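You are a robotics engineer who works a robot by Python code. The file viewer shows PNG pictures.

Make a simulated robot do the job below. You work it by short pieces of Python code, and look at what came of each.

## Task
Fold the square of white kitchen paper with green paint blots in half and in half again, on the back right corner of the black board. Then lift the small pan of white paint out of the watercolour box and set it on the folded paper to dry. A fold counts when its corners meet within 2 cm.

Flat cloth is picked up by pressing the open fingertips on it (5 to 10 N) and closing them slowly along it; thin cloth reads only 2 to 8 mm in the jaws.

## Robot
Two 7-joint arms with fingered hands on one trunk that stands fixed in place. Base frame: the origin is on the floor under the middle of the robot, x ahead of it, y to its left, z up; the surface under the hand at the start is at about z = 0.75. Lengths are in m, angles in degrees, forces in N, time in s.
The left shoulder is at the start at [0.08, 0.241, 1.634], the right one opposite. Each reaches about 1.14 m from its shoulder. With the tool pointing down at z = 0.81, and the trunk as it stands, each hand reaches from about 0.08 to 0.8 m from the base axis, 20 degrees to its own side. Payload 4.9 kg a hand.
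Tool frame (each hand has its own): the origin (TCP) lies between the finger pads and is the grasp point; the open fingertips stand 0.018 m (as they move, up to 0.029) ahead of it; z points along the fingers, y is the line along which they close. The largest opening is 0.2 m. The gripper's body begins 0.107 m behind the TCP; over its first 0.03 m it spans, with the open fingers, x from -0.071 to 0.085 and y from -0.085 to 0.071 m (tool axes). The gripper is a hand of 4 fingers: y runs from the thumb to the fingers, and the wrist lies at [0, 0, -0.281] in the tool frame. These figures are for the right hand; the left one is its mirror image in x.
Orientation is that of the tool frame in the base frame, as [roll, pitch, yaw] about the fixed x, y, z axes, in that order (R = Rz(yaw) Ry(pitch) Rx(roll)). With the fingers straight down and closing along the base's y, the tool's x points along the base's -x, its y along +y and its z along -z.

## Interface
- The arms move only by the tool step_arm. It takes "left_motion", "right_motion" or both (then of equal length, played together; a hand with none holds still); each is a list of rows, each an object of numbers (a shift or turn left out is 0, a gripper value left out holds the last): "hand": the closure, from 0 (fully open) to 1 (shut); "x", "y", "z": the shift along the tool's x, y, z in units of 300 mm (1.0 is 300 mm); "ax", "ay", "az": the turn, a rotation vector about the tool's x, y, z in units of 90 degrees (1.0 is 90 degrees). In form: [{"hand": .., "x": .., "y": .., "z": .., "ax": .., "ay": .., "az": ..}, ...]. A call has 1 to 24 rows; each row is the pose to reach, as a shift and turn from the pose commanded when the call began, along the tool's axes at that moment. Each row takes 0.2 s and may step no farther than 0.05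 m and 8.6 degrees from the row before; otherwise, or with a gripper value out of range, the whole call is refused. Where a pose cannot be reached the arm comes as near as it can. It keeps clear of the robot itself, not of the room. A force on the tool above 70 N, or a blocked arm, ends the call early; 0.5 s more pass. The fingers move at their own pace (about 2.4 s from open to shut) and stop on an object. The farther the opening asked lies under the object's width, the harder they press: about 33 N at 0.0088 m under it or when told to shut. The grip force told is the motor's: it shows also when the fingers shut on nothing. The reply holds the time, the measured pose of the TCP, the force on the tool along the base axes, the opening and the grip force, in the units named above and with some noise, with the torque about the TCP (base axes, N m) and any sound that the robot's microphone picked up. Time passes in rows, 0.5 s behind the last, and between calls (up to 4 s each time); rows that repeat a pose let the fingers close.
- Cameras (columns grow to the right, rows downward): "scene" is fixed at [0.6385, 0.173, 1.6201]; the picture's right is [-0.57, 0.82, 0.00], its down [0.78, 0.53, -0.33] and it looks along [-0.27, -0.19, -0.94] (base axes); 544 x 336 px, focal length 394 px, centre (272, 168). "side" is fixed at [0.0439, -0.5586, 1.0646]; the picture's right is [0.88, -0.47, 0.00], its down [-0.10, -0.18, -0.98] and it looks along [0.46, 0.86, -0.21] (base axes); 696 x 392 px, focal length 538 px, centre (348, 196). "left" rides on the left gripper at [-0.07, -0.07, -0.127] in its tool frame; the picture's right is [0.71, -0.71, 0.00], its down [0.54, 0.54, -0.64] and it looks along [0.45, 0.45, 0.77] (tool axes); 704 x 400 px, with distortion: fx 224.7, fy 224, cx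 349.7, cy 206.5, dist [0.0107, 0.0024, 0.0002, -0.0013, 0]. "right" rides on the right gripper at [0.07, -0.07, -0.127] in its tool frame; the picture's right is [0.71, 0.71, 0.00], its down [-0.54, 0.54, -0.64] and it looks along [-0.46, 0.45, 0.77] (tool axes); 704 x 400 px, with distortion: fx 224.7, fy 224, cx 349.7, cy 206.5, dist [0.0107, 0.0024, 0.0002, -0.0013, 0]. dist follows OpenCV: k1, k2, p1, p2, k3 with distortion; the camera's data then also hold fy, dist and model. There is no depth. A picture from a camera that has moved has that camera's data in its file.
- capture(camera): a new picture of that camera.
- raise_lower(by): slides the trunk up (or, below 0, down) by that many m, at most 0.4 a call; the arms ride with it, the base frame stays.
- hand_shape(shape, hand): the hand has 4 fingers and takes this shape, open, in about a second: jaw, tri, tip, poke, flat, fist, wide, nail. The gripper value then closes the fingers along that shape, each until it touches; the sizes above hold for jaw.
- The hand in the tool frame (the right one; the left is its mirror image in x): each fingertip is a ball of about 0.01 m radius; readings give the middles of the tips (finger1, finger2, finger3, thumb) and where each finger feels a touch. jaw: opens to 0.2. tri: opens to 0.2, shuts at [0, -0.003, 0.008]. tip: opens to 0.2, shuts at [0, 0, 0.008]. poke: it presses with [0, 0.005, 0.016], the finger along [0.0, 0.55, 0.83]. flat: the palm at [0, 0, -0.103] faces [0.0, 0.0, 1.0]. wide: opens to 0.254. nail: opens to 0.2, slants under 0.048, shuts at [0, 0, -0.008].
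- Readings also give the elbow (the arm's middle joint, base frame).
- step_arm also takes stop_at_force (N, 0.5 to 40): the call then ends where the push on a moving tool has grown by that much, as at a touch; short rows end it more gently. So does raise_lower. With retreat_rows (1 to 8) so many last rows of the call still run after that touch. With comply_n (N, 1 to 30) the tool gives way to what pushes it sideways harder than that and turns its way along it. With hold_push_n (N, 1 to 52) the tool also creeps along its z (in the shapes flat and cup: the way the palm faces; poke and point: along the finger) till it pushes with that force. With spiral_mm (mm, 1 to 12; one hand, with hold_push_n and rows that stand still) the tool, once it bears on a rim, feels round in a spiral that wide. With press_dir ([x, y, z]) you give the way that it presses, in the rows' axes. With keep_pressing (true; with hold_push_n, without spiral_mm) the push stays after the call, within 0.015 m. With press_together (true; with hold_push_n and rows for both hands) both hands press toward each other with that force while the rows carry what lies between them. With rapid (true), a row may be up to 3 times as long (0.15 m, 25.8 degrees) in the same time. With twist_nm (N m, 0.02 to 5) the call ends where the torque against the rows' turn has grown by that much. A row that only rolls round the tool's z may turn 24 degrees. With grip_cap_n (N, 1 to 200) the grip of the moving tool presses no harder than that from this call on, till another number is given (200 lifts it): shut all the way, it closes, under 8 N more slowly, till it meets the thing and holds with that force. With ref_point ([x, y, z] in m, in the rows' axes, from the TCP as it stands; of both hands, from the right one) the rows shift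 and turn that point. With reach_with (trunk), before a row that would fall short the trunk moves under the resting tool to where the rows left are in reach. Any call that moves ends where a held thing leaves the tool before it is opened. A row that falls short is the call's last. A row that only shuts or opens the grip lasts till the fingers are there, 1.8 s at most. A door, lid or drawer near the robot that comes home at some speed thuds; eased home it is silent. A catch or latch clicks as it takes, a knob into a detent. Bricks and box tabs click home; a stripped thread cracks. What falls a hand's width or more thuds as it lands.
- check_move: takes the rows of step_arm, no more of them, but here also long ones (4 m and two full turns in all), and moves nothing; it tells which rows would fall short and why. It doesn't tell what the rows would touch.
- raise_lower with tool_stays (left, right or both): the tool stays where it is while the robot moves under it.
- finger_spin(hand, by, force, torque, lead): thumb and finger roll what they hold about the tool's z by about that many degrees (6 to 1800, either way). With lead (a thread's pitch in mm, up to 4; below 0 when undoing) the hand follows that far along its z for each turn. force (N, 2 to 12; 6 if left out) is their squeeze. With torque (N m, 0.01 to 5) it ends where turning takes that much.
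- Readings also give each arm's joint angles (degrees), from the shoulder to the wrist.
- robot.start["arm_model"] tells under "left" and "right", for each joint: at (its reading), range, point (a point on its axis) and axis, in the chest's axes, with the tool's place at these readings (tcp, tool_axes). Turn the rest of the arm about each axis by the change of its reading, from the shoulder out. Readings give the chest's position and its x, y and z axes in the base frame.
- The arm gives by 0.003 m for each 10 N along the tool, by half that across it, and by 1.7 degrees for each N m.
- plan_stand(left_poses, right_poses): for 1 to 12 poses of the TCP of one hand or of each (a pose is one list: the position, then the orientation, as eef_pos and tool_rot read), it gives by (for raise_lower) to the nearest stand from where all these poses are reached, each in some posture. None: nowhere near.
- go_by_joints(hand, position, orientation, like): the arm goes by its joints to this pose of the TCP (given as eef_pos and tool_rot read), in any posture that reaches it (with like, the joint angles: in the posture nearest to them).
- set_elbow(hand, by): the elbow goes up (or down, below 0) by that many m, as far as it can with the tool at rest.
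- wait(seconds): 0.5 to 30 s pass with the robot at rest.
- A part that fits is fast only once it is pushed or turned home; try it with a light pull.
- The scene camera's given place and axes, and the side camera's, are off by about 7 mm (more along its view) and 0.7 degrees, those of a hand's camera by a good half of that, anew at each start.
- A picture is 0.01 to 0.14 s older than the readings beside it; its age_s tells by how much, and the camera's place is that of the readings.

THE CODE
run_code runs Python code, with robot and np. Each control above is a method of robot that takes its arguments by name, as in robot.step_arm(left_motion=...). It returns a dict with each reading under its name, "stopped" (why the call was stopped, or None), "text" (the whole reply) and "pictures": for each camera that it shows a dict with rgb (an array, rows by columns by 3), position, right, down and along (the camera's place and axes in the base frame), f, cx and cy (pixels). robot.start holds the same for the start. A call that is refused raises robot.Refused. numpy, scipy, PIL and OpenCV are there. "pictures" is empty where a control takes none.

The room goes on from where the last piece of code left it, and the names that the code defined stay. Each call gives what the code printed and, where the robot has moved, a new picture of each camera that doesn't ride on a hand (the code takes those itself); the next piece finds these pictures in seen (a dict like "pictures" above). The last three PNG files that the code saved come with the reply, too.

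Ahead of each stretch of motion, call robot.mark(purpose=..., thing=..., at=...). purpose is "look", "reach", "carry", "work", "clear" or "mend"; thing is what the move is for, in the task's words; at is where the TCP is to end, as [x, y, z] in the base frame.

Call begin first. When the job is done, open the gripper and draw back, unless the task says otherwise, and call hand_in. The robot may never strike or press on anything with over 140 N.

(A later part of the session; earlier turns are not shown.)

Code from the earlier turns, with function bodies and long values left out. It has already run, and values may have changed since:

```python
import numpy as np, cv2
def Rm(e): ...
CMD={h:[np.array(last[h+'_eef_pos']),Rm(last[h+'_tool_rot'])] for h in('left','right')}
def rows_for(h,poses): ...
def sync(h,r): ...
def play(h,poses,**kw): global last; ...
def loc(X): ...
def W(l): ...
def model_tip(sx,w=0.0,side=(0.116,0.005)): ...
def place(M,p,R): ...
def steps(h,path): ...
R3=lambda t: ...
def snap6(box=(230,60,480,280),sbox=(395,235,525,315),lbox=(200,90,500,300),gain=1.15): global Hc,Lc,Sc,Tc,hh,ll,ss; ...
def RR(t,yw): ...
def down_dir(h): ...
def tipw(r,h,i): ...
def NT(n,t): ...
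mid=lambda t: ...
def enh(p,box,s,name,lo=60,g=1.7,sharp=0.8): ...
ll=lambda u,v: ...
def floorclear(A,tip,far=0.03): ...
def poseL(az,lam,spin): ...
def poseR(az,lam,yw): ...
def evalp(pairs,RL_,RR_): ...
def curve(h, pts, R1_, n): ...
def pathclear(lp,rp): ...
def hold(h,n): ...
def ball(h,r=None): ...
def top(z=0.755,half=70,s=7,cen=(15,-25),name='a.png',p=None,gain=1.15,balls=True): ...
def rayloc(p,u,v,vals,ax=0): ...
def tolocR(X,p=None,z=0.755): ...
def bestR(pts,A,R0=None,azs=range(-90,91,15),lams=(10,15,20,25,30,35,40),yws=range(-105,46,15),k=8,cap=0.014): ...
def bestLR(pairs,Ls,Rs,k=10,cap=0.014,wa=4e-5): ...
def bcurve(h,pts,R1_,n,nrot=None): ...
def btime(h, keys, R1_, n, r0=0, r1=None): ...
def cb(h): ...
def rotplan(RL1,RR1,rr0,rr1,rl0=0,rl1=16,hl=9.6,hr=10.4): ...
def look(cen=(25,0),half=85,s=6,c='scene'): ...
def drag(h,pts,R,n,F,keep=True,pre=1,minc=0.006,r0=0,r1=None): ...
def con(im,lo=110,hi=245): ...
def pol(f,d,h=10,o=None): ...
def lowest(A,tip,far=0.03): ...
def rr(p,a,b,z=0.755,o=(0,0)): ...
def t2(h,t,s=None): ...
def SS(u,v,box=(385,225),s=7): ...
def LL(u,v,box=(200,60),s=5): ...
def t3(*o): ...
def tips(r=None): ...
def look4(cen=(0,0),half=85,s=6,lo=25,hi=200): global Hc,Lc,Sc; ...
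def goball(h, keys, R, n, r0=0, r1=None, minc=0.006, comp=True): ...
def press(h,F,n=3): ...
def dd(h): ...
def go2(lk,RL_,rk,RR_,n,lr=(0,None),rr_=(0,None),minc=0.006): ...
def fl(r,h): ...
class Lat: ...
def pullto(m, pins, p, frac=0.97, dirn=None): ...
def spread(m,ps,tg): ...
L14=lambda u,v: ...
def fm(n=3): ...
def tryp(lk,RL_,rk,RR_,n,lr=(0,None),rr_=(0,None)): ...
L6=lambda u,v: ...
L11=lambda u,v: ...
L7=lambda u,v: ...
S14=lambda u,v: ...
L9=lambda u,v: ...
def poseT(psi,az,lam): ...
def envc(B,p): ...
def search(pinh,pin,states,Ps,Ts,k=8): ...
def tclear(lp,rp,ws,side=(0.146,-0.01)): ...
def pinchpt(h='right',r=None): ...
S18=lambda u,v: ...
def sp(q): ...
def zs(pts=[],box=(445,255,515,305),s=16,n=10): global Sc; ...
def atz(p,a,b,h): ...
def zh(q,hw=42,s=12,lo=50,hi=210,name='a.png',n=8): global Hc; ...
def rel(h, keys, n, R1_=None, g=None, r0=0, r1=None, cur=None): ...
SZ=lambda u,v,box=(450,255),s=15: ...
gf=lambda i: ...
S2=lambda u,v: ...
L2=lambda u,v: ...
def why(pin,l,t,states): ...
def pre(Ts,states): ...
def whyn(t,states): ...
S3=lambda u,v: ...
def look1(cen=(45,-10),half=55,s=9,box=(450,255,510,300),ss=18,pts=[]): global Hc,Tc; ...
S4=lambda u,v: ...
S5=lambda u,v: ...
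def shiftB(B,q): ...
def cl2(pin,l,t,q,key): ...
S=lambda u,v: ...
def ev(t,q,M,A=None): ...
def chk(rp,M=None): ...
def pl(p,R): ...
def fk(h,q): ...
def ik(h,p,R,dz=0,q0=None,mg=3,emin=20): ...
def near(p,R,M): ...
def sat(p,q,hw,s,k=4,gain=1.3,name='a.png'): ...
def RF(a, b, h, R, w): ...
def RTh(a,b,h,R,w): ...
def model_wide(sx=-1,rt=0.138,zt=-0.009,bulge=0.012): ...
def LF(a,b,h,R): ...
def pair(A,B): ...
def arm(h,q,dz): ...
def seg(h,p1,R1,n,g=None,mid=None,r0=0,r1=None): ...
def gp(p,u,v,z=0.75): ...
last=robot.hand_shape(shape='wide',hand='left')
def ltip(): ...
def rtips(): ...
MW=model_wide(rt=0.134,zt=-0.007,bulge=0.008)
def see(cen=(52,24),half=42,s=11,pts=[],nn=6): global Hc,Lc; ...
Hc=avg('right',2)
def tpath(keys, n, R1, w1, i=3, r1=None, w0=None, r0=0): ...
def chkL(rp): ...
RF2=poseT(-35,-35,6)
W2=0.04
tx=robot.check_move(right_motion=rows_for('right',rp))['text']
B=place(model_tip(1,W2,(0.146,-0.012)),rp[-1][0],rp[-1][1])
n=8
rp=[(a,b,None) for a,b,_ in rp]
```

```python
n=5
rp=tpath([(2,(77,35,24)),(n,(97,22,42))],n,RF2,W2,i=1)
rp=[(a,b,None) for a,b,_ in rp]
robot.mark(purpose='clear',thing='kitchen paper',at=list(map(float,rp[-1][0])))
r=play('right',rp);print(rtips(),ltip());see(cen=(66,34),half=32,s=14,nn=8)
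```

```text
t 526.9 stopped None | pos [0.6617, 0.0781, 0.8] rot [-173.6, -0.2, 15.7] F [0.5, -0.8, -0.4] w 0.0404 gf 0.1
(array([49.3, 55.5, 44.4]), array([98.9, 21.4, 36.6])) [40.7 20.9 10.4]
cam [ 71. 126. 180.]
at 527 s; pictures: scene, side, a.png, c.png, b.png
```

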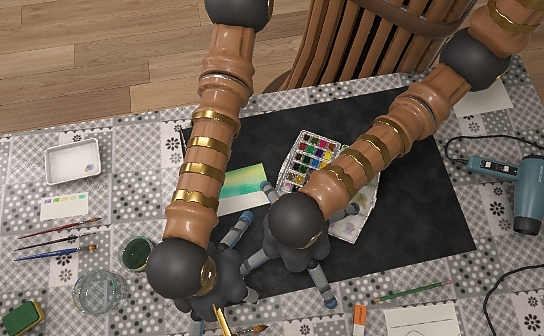

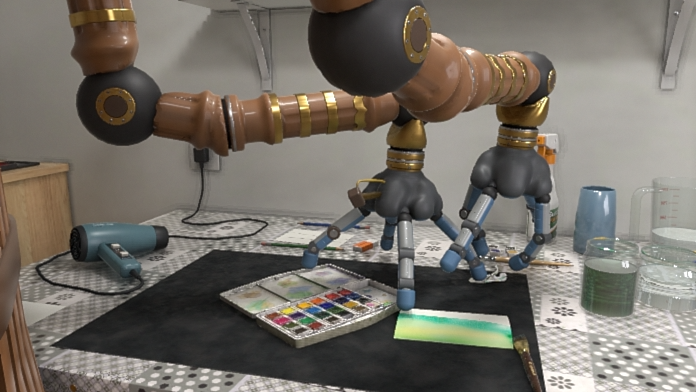

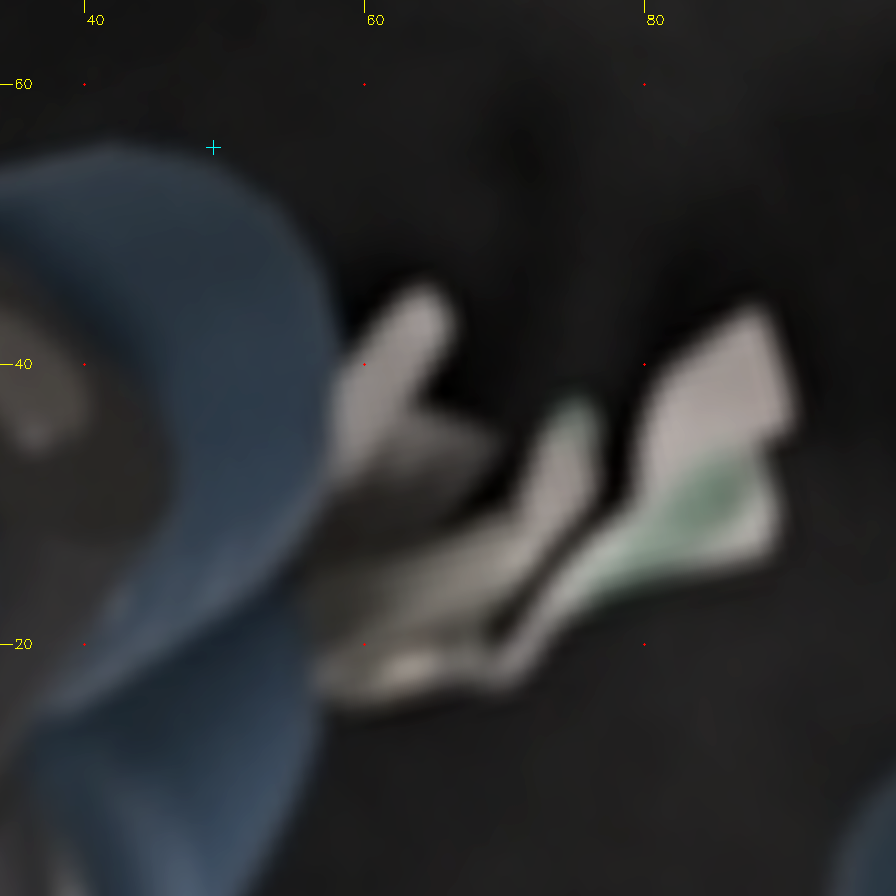

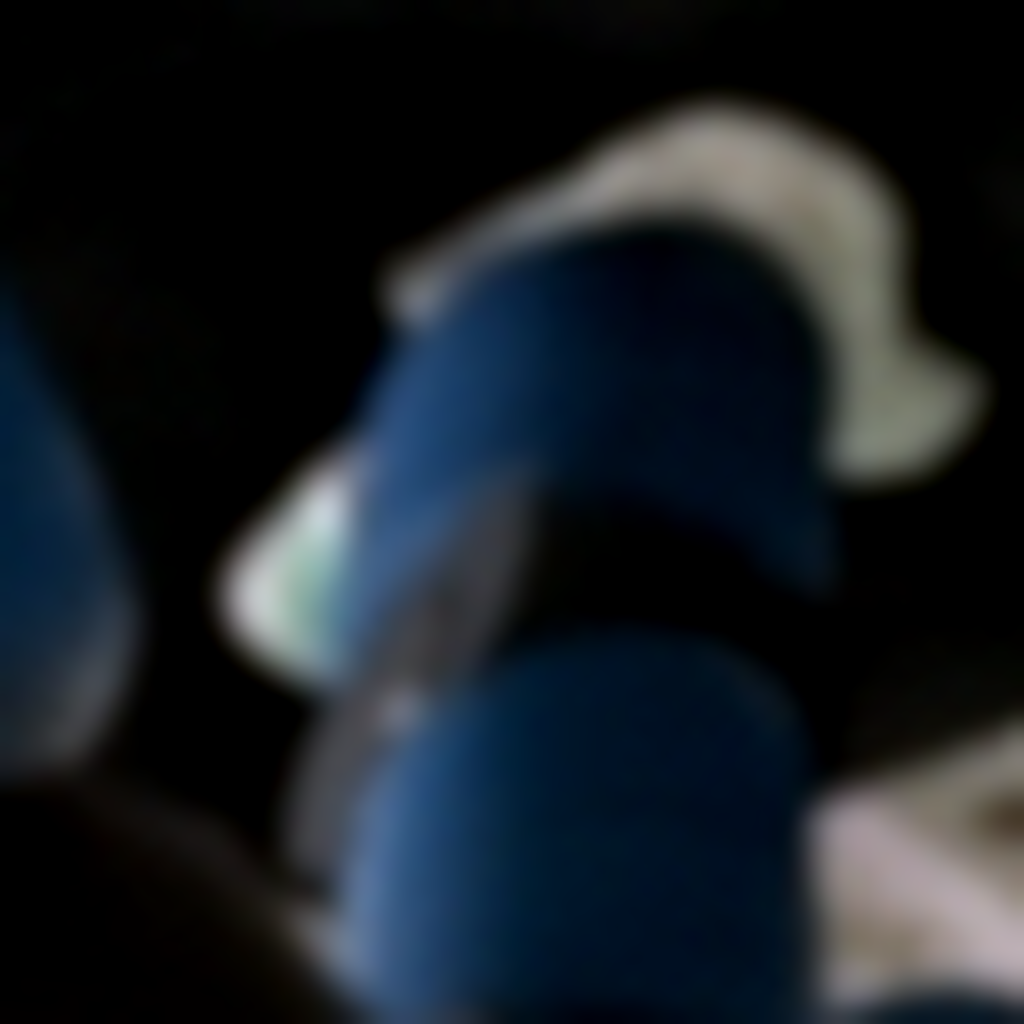

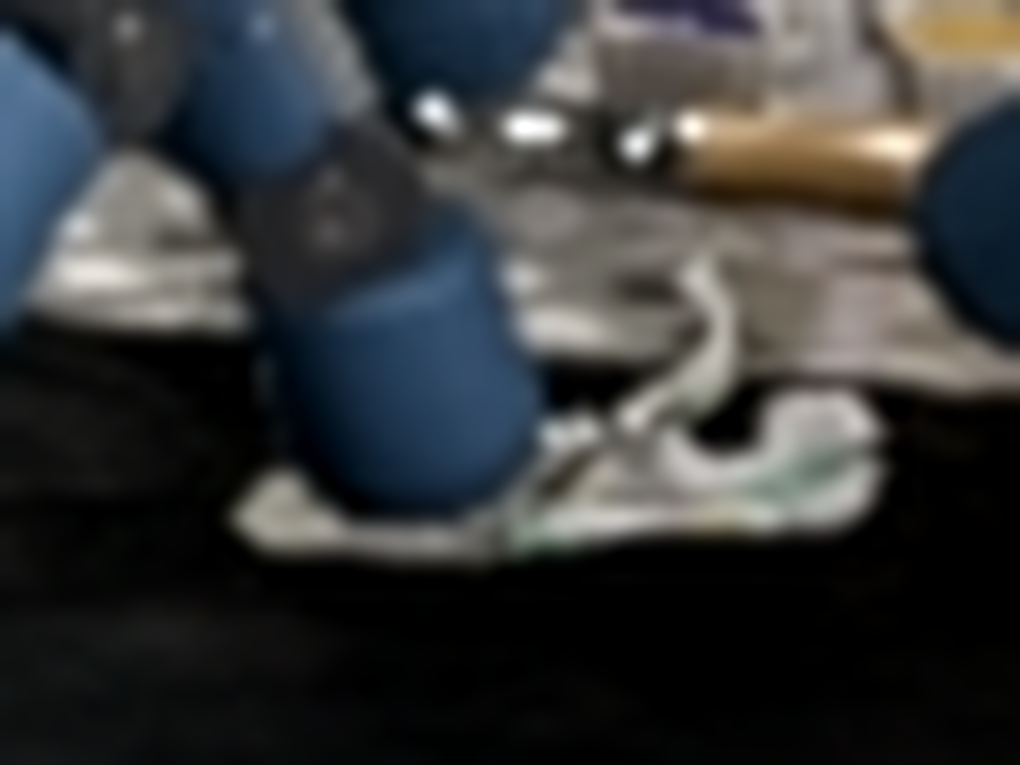

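```python
RT3=poseT(-35,-35,-3);W3=0.03
n=8
rp=tpath([(3,(74,47,44)),(5,(86,42,32)),(n,(87,40,12.5))],n,RT3,W3,i=3,r1=5)
c=chkL(rp);print(c);tx=robot.check_move(right_motion=rows_for('right',rp))['text'];print(tx[:300])
if tx.startswith('every') and min(x[1] for x in c)>10:
    robot.mark(purpose='reach',thing='kitchen paper',at=list(map(float,rp[-1][0])))
    r=play('right',rp);print(rtips(),ltip())
    see(cen=(70,34),half=32,s=14,nn=3)
```

```text
[(20, 51), (24, 47), (28, 45), (31, 41), (31, 38), (29, 36), (27, 35), (26, 35)]
every row is in reach
right fingertips at the last pose, as now bent (base frame): [[0.82, 0.088, 0.784], [0.688, 0.019, 0.764], [0.542, 0.01, 0.782], [0.672, 0.077, 0.762]]
t 528.9 stopped None | pos [0.6799, 0.0481, 0.7707] rot [177.6, 0.0, 15.7] F [-0.5, 0.1, -0.4] w 0.0295 gf 0.0
(array([93.7, 36.7, 13.4]), array([120.2,  18.1,  15.9])) [40.6 21.1 10.3]
cam [ 87. 126. 143.]
at 529 s; pictures: scene, side, a.png, c.png, b.png
```

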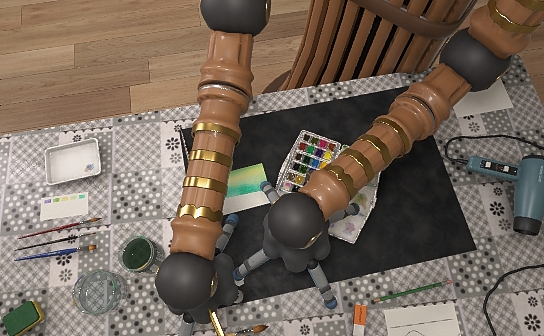

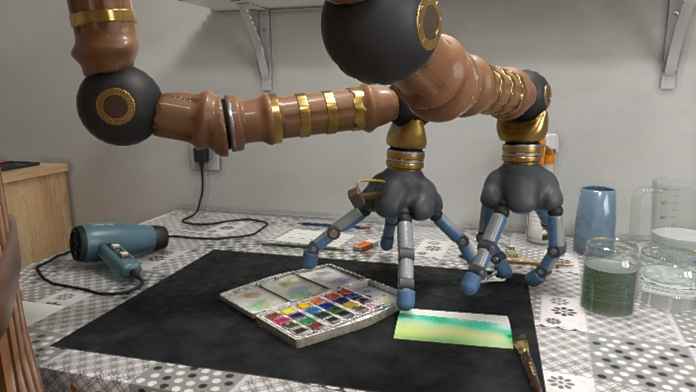

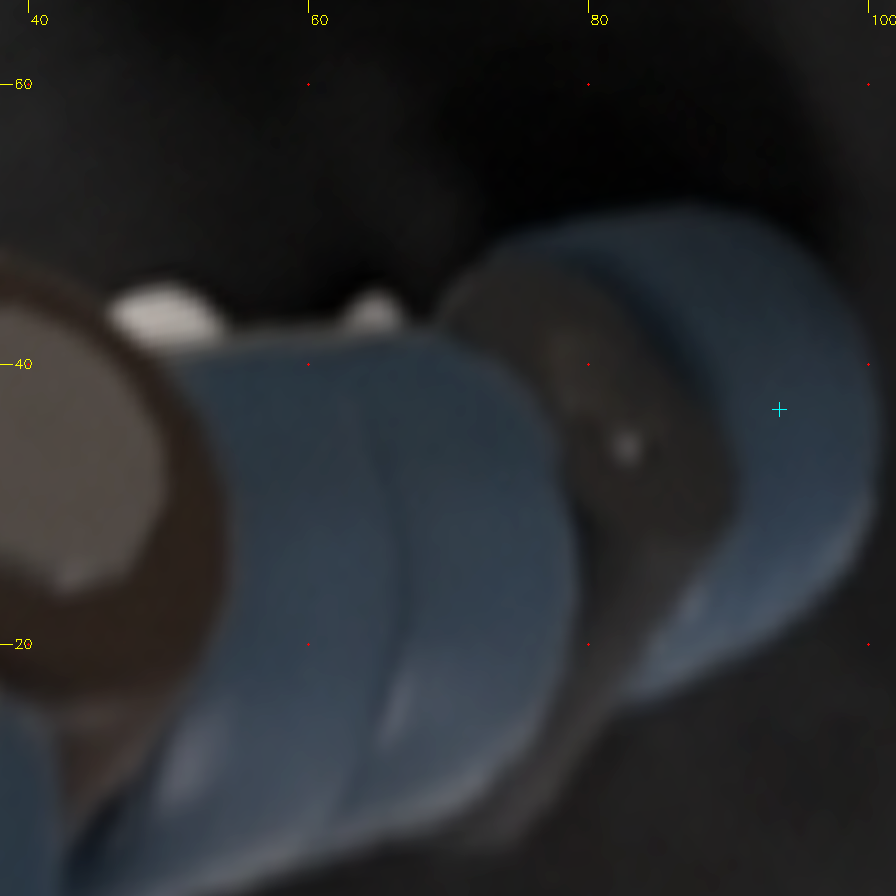

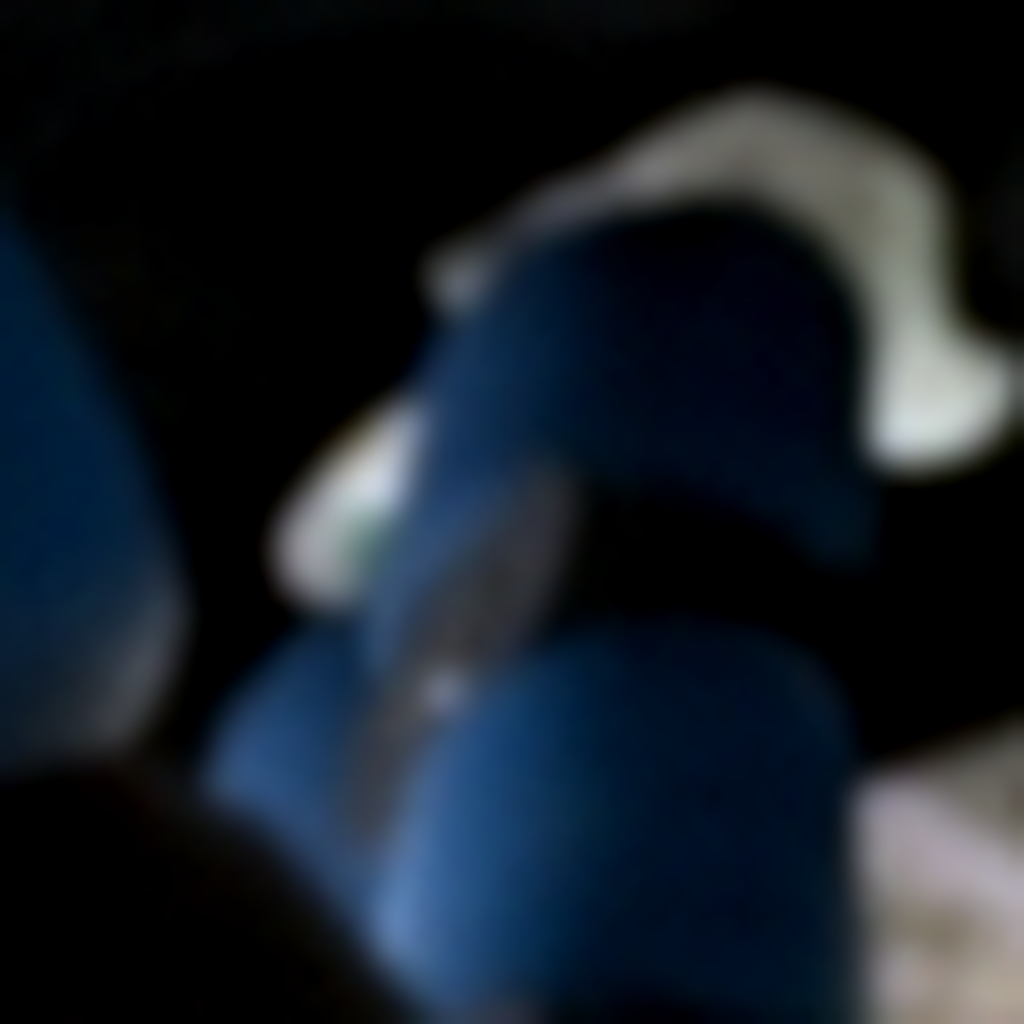

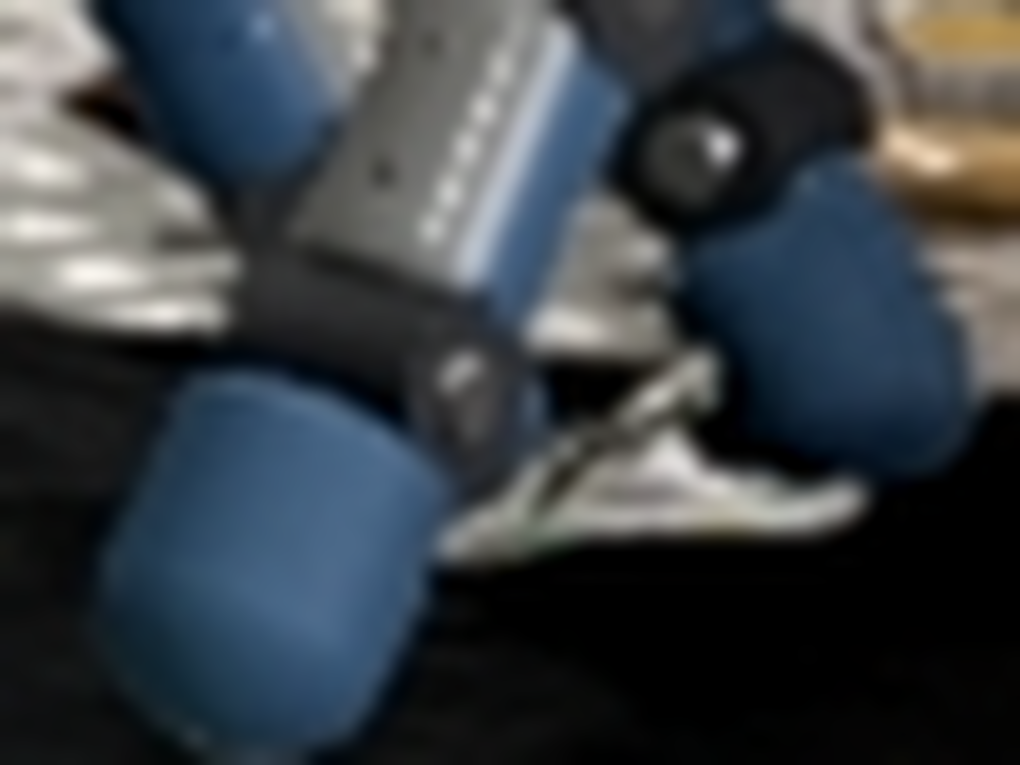

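```python
p0,R0=CMD['right'];dl=lambda a,b,h:W((a,b,h))-W((0,0,0))
ks=[(0,0,-1),(0,0,-1.5),(0,0,-1.5),(-2,-0.5,-1.5),(-4.5,-1,-1.5),(-7,-1.7,-1.5),(-9.5,-2.4,-1.5),(-12,-3,-1.5),(-14.5,-3.6,-1.5),(-16,-4,-1.5),(-16,-4,-1.5),(-16,-4,-1.5)]
rp=[(p0+dl(*k),R0,None) for k in ks]
robot.mark(purpose='work',thing='kitchen paper',at=list(map(float,rp[-1][0])))
r=play('right',rp,hold_push_n=4,press_dir=down_dir('right'));print(rtips(),ltip(),last['right_fingertips'])
see(cen=(70,34),half=32,s=14,nn=3)
```

```text
t 531.7 stopped None | pos [0.6653, 0.0554, 0.7731] rot [177.7, -0.1, 15.5] F [1.3, -0.4, 5.4] w 0.0296 gf 0.2
(array([71.9, 37.7, 12.1]), array([111.6,   9.9,  14.2])) [40.4 21.4 10.4] [[0.1457, -0.0003, -0.0126], [0.0005, 0.0232, 0.0078], [-0.1458, 0.0001, -0.0138], [0.0004, -0.0253, 0.008]]
cam [ 73. 122. 143.]
at 532 s; pictures: scene, side, a.png, c.png, b.png
```

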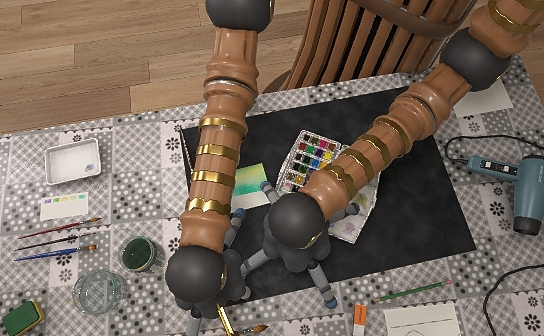

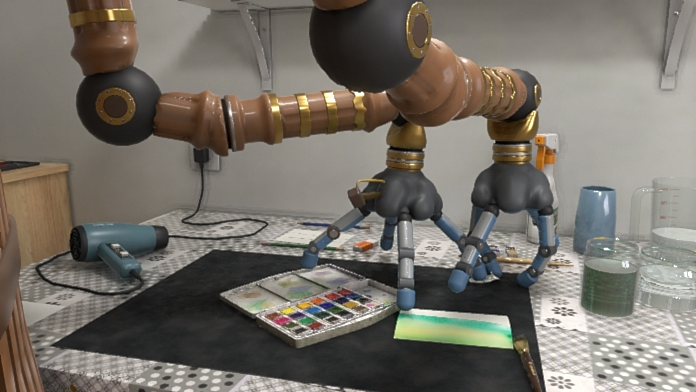

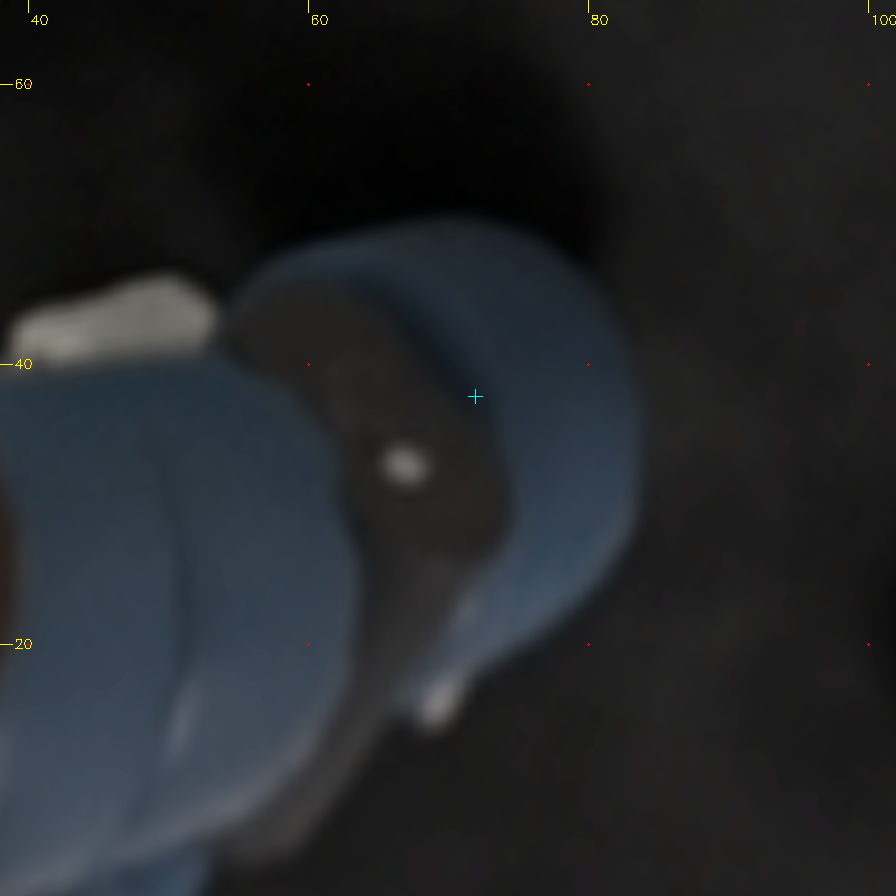

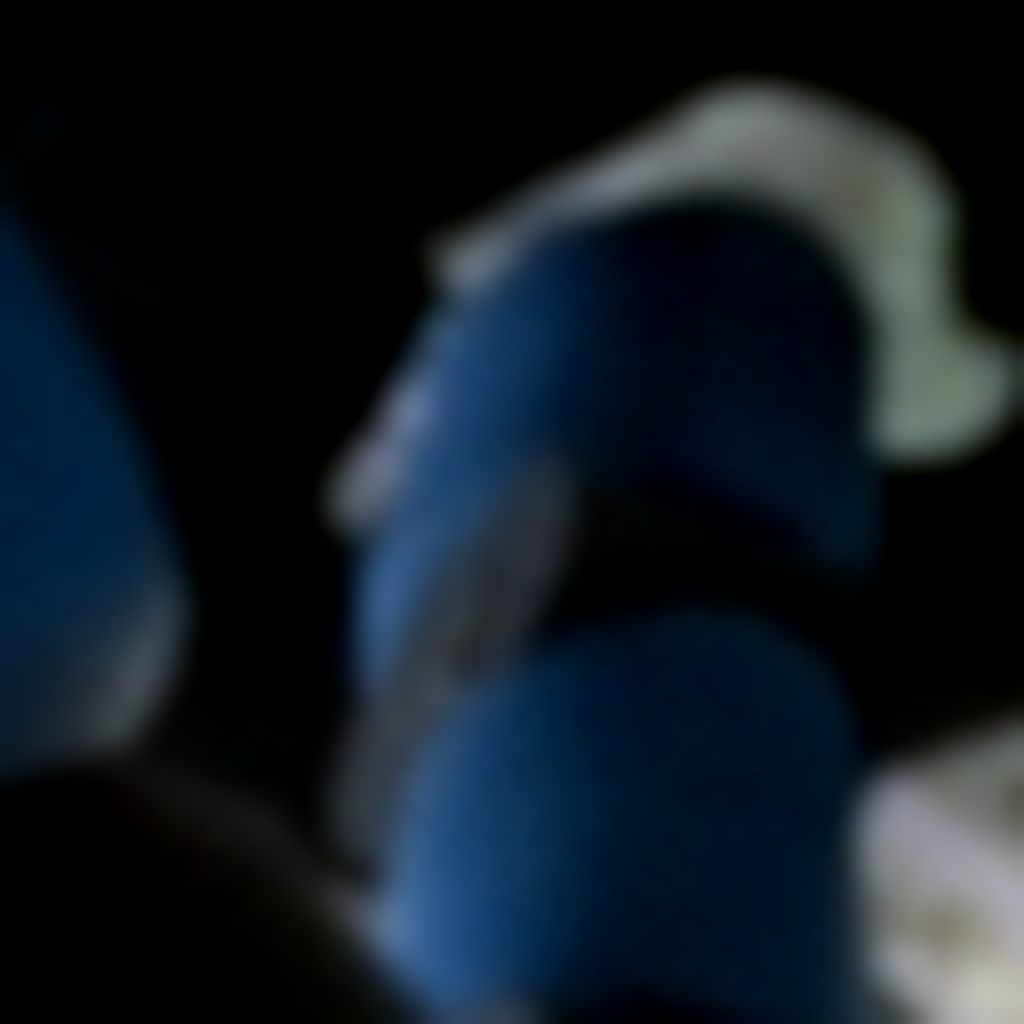

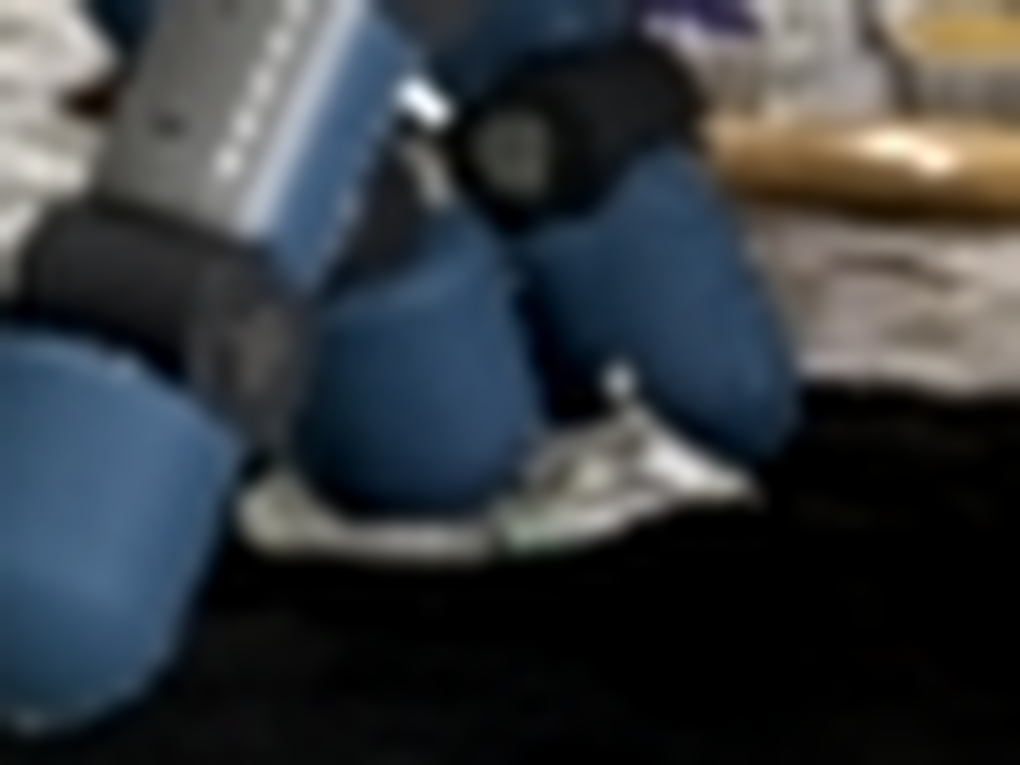

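```python
sync('left',last)
n=8
lp=rel('left',[(2,(41,20,22)),(4,(52,18.5,27)),(6,(61,18,23)),(n,(61.5,18,14.5))],n,cur=ltip())
B_=place(model_tip(1,0.03,(0.146,-0.012)),np.array(last['right_eef_pos']),Rm(last['right_tool_rot']))
c=[pair(place(MW,a[0],a[1]),B_) for a in lp];print([x[0] for x in c],c[-1])
tx=robot.check_move(left_motion=rows_for('left',lp))['text'];print(tx[:200])
if tx.startswith('every') and min(x[0] for x in c)>=-2:
    robot.mark(purpose='work',thing='kitchen paper',at=list(map(float,lp[-1][0])))
    r=play('left',lp);print(ltip(),last['right_ft_force'])
    r=play('left',hold('left',6),hold_push_n=6,press_dir=down_dir('left'),keep_pressing=True)
    print(ltip(),rtips(),last['right_ft_force']);see(cen=(60,30),half=36,s=12,nn=3)
```

```text
[12, 12, 9, 6, 3, 2, 1, 1] (1, (58, 16, 12), (72, 36, 11))
every row is in reach
left fingertips at the last pose, as now bent (base frame): [[0.453, 0.01, 0.774], [0.638, 0.07, 0.759], [0.577, 0.254, 0.774], [0.394, 0.194, 0.791]]
t 533.8 stopped None | pos [0.515, 0.1322, 0.767] rot [-174.7, -0.2, 63.3] F [-0.5, -0.4, 2.8] w 0.2532 gf 0.0
[61.2 17.9 11.4] [-0.3, 1.0, 4.8]
t 535.7 stopped None | pos [0.5149, 0.1311, 0.7643] rot [-175.4, 0.0, 63.1] F [0.0, 0.4, 5.6] w 0.2532 gf 0.0
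[63.2 16.9 11.2] (array([71.6, 37.4, 11.6]), array([111.3,   9.6,  13.7])) [0.0, -0.6, 2.7]
cam [ 73. 122. 142.]
at 536 s; pictures: scene, side, a.png, c.png, b.png
```

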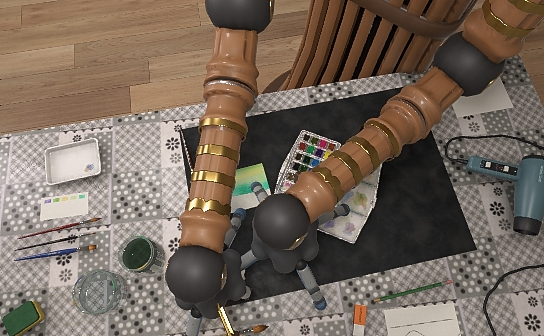

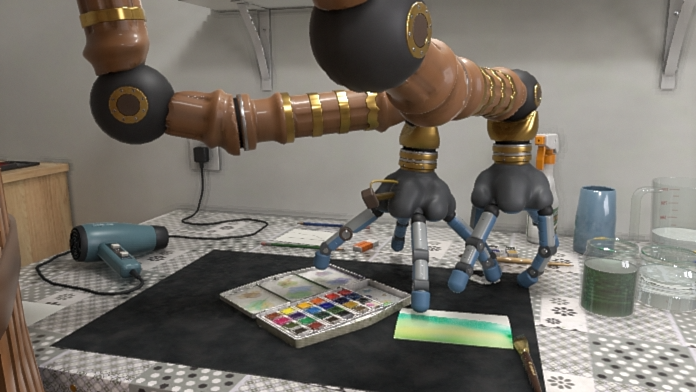

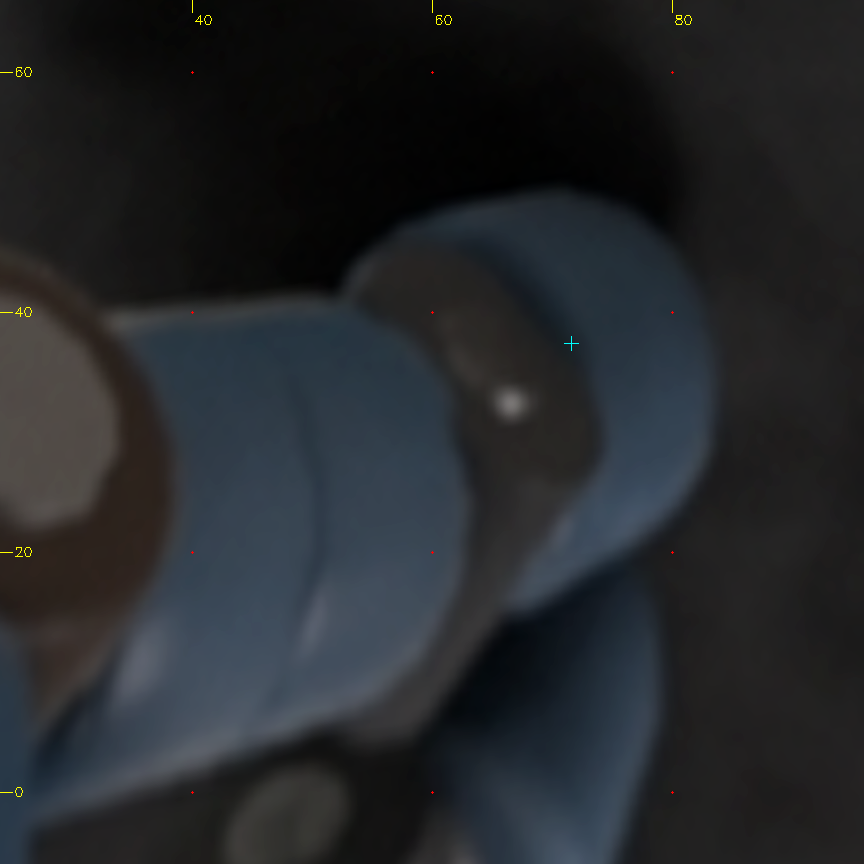

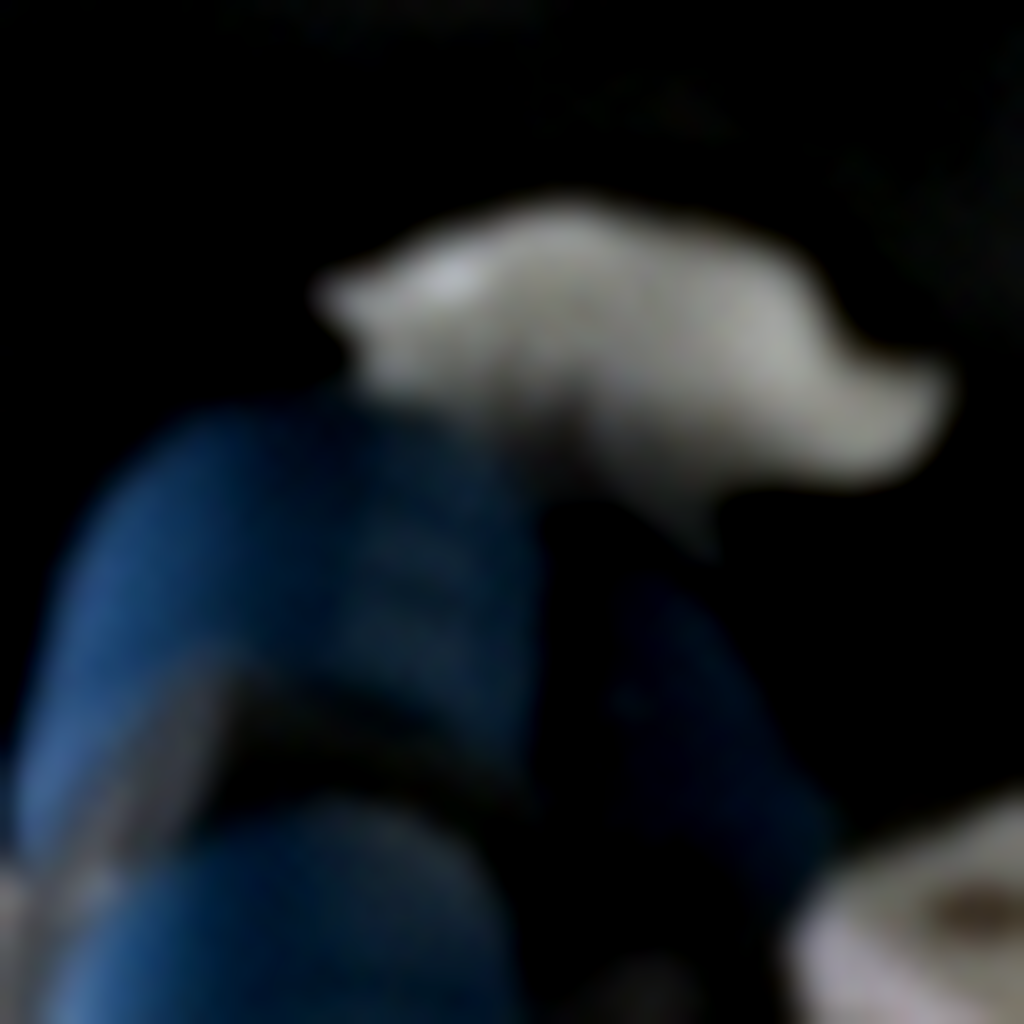

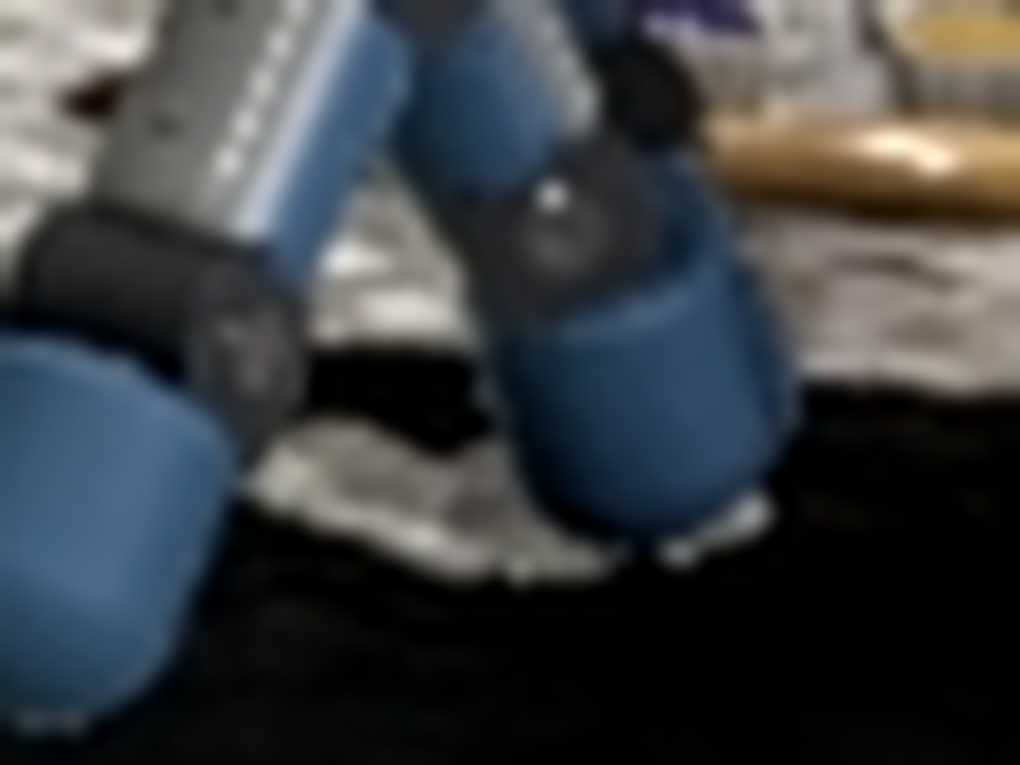

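```python
sync('right',last)
n=7
rp=tpath([(2,(73,39,28)),(4,(86,34,44)),(n,(98,10,48))],n,poseT(-15,-15,2),0.03,r0=1)
rp=[(a,b,None) for a,b,_ in rp]
c=chkL(rp);print(c)
if min(x[1] for x in c)>10:
    robot.mark(purpose='clear',thing='kitchen paper',at=list(map(float,rp[-1][0])))
    r=play('right',rp);print(rtips(),ltip());see(cen=(58,28),half=38,s=12,nn=8)
```

```text
[(3, 46), (5, 45), (9, 41), (14, 35), (15, 30), (15, 25), (16, 17)]
t 537.6 stopped None | pos [0.6756, 0.0197, 0.8044] rot [-178.4, 0.1, 35.7] F [-0.2, 0.2, -1.1] w 0.0299 gf 0.1
(array([98.1,  8.8, 45.1]), array([145. ,  -3.6,  44. ])) [63.4 17.2  8.4]
cam [ 77.  86. 180.]
at 538 s; pictures: scene, side, a.png, c.png, b.png
```

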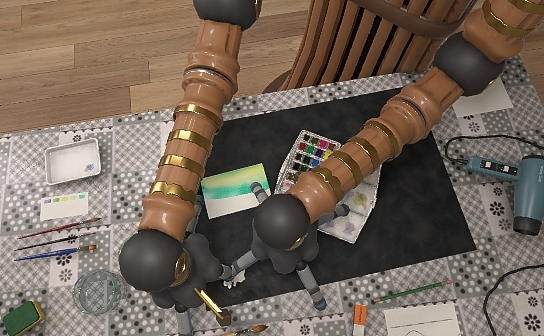

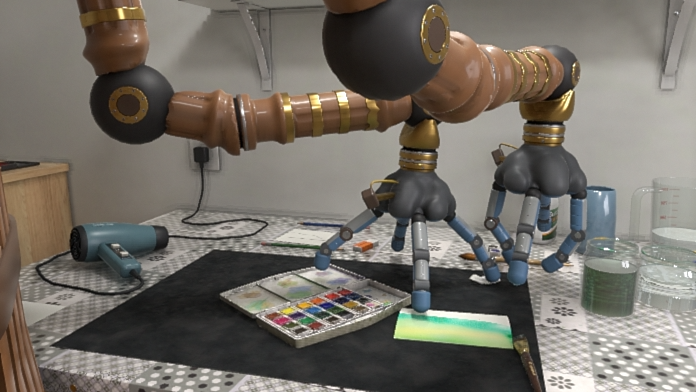

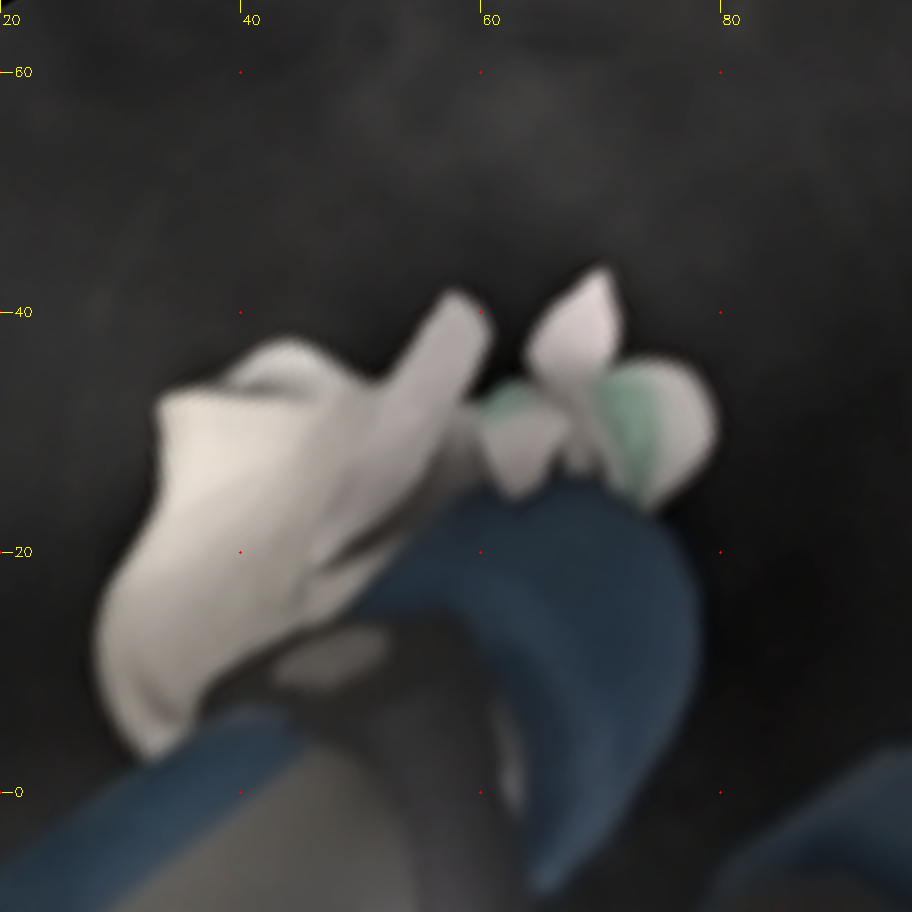

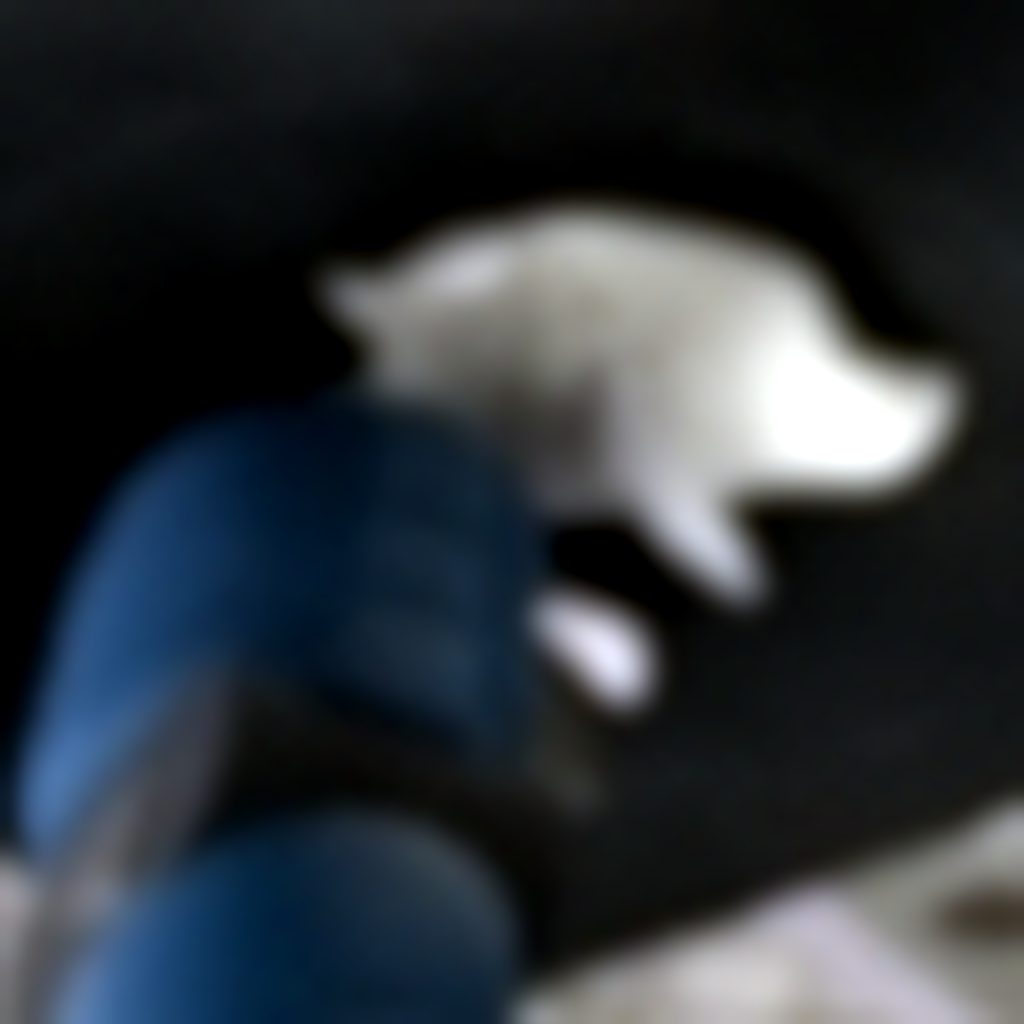

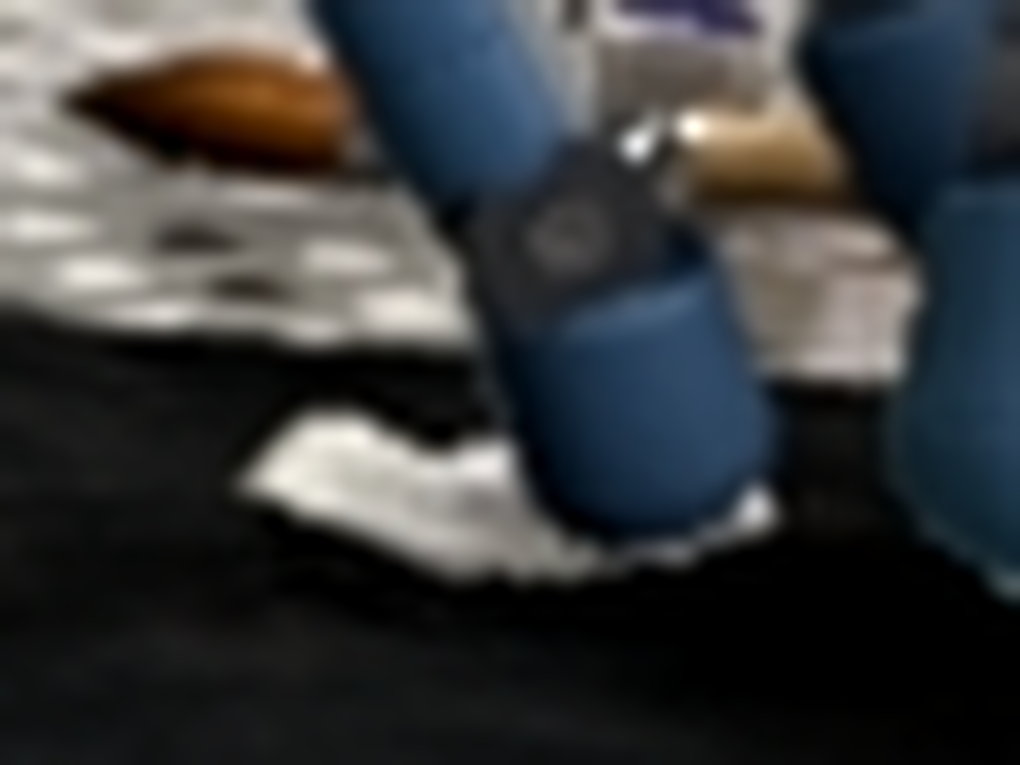

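```python
sync('left',last)
n=6
lp=rel('left',[(1,(63,17,11)),(3,(60,14,32)),(n,(14,0,50))],n,cur=ltip())
robot.mark(purpose='clear',thing='kitchen paper',at=list(map(float,lp[-1][0])))
r=play('left',lp);print(ltip());see(cen=(56,26),half=38,s=12,nn=10)
```

```text
t 539.3 stopped None | pos [0.4667, 0.1495, 0.8051] rot [-174.3, -0.1, 63.2] F [-0.5, -0.6, -0.6] w 0.2531 gf 0.1
[13.7 -0.  48.1]
cam [ 77.  86. 180.]
at 539 s; pictures: scene, side, a.png, c.png, b.png
```

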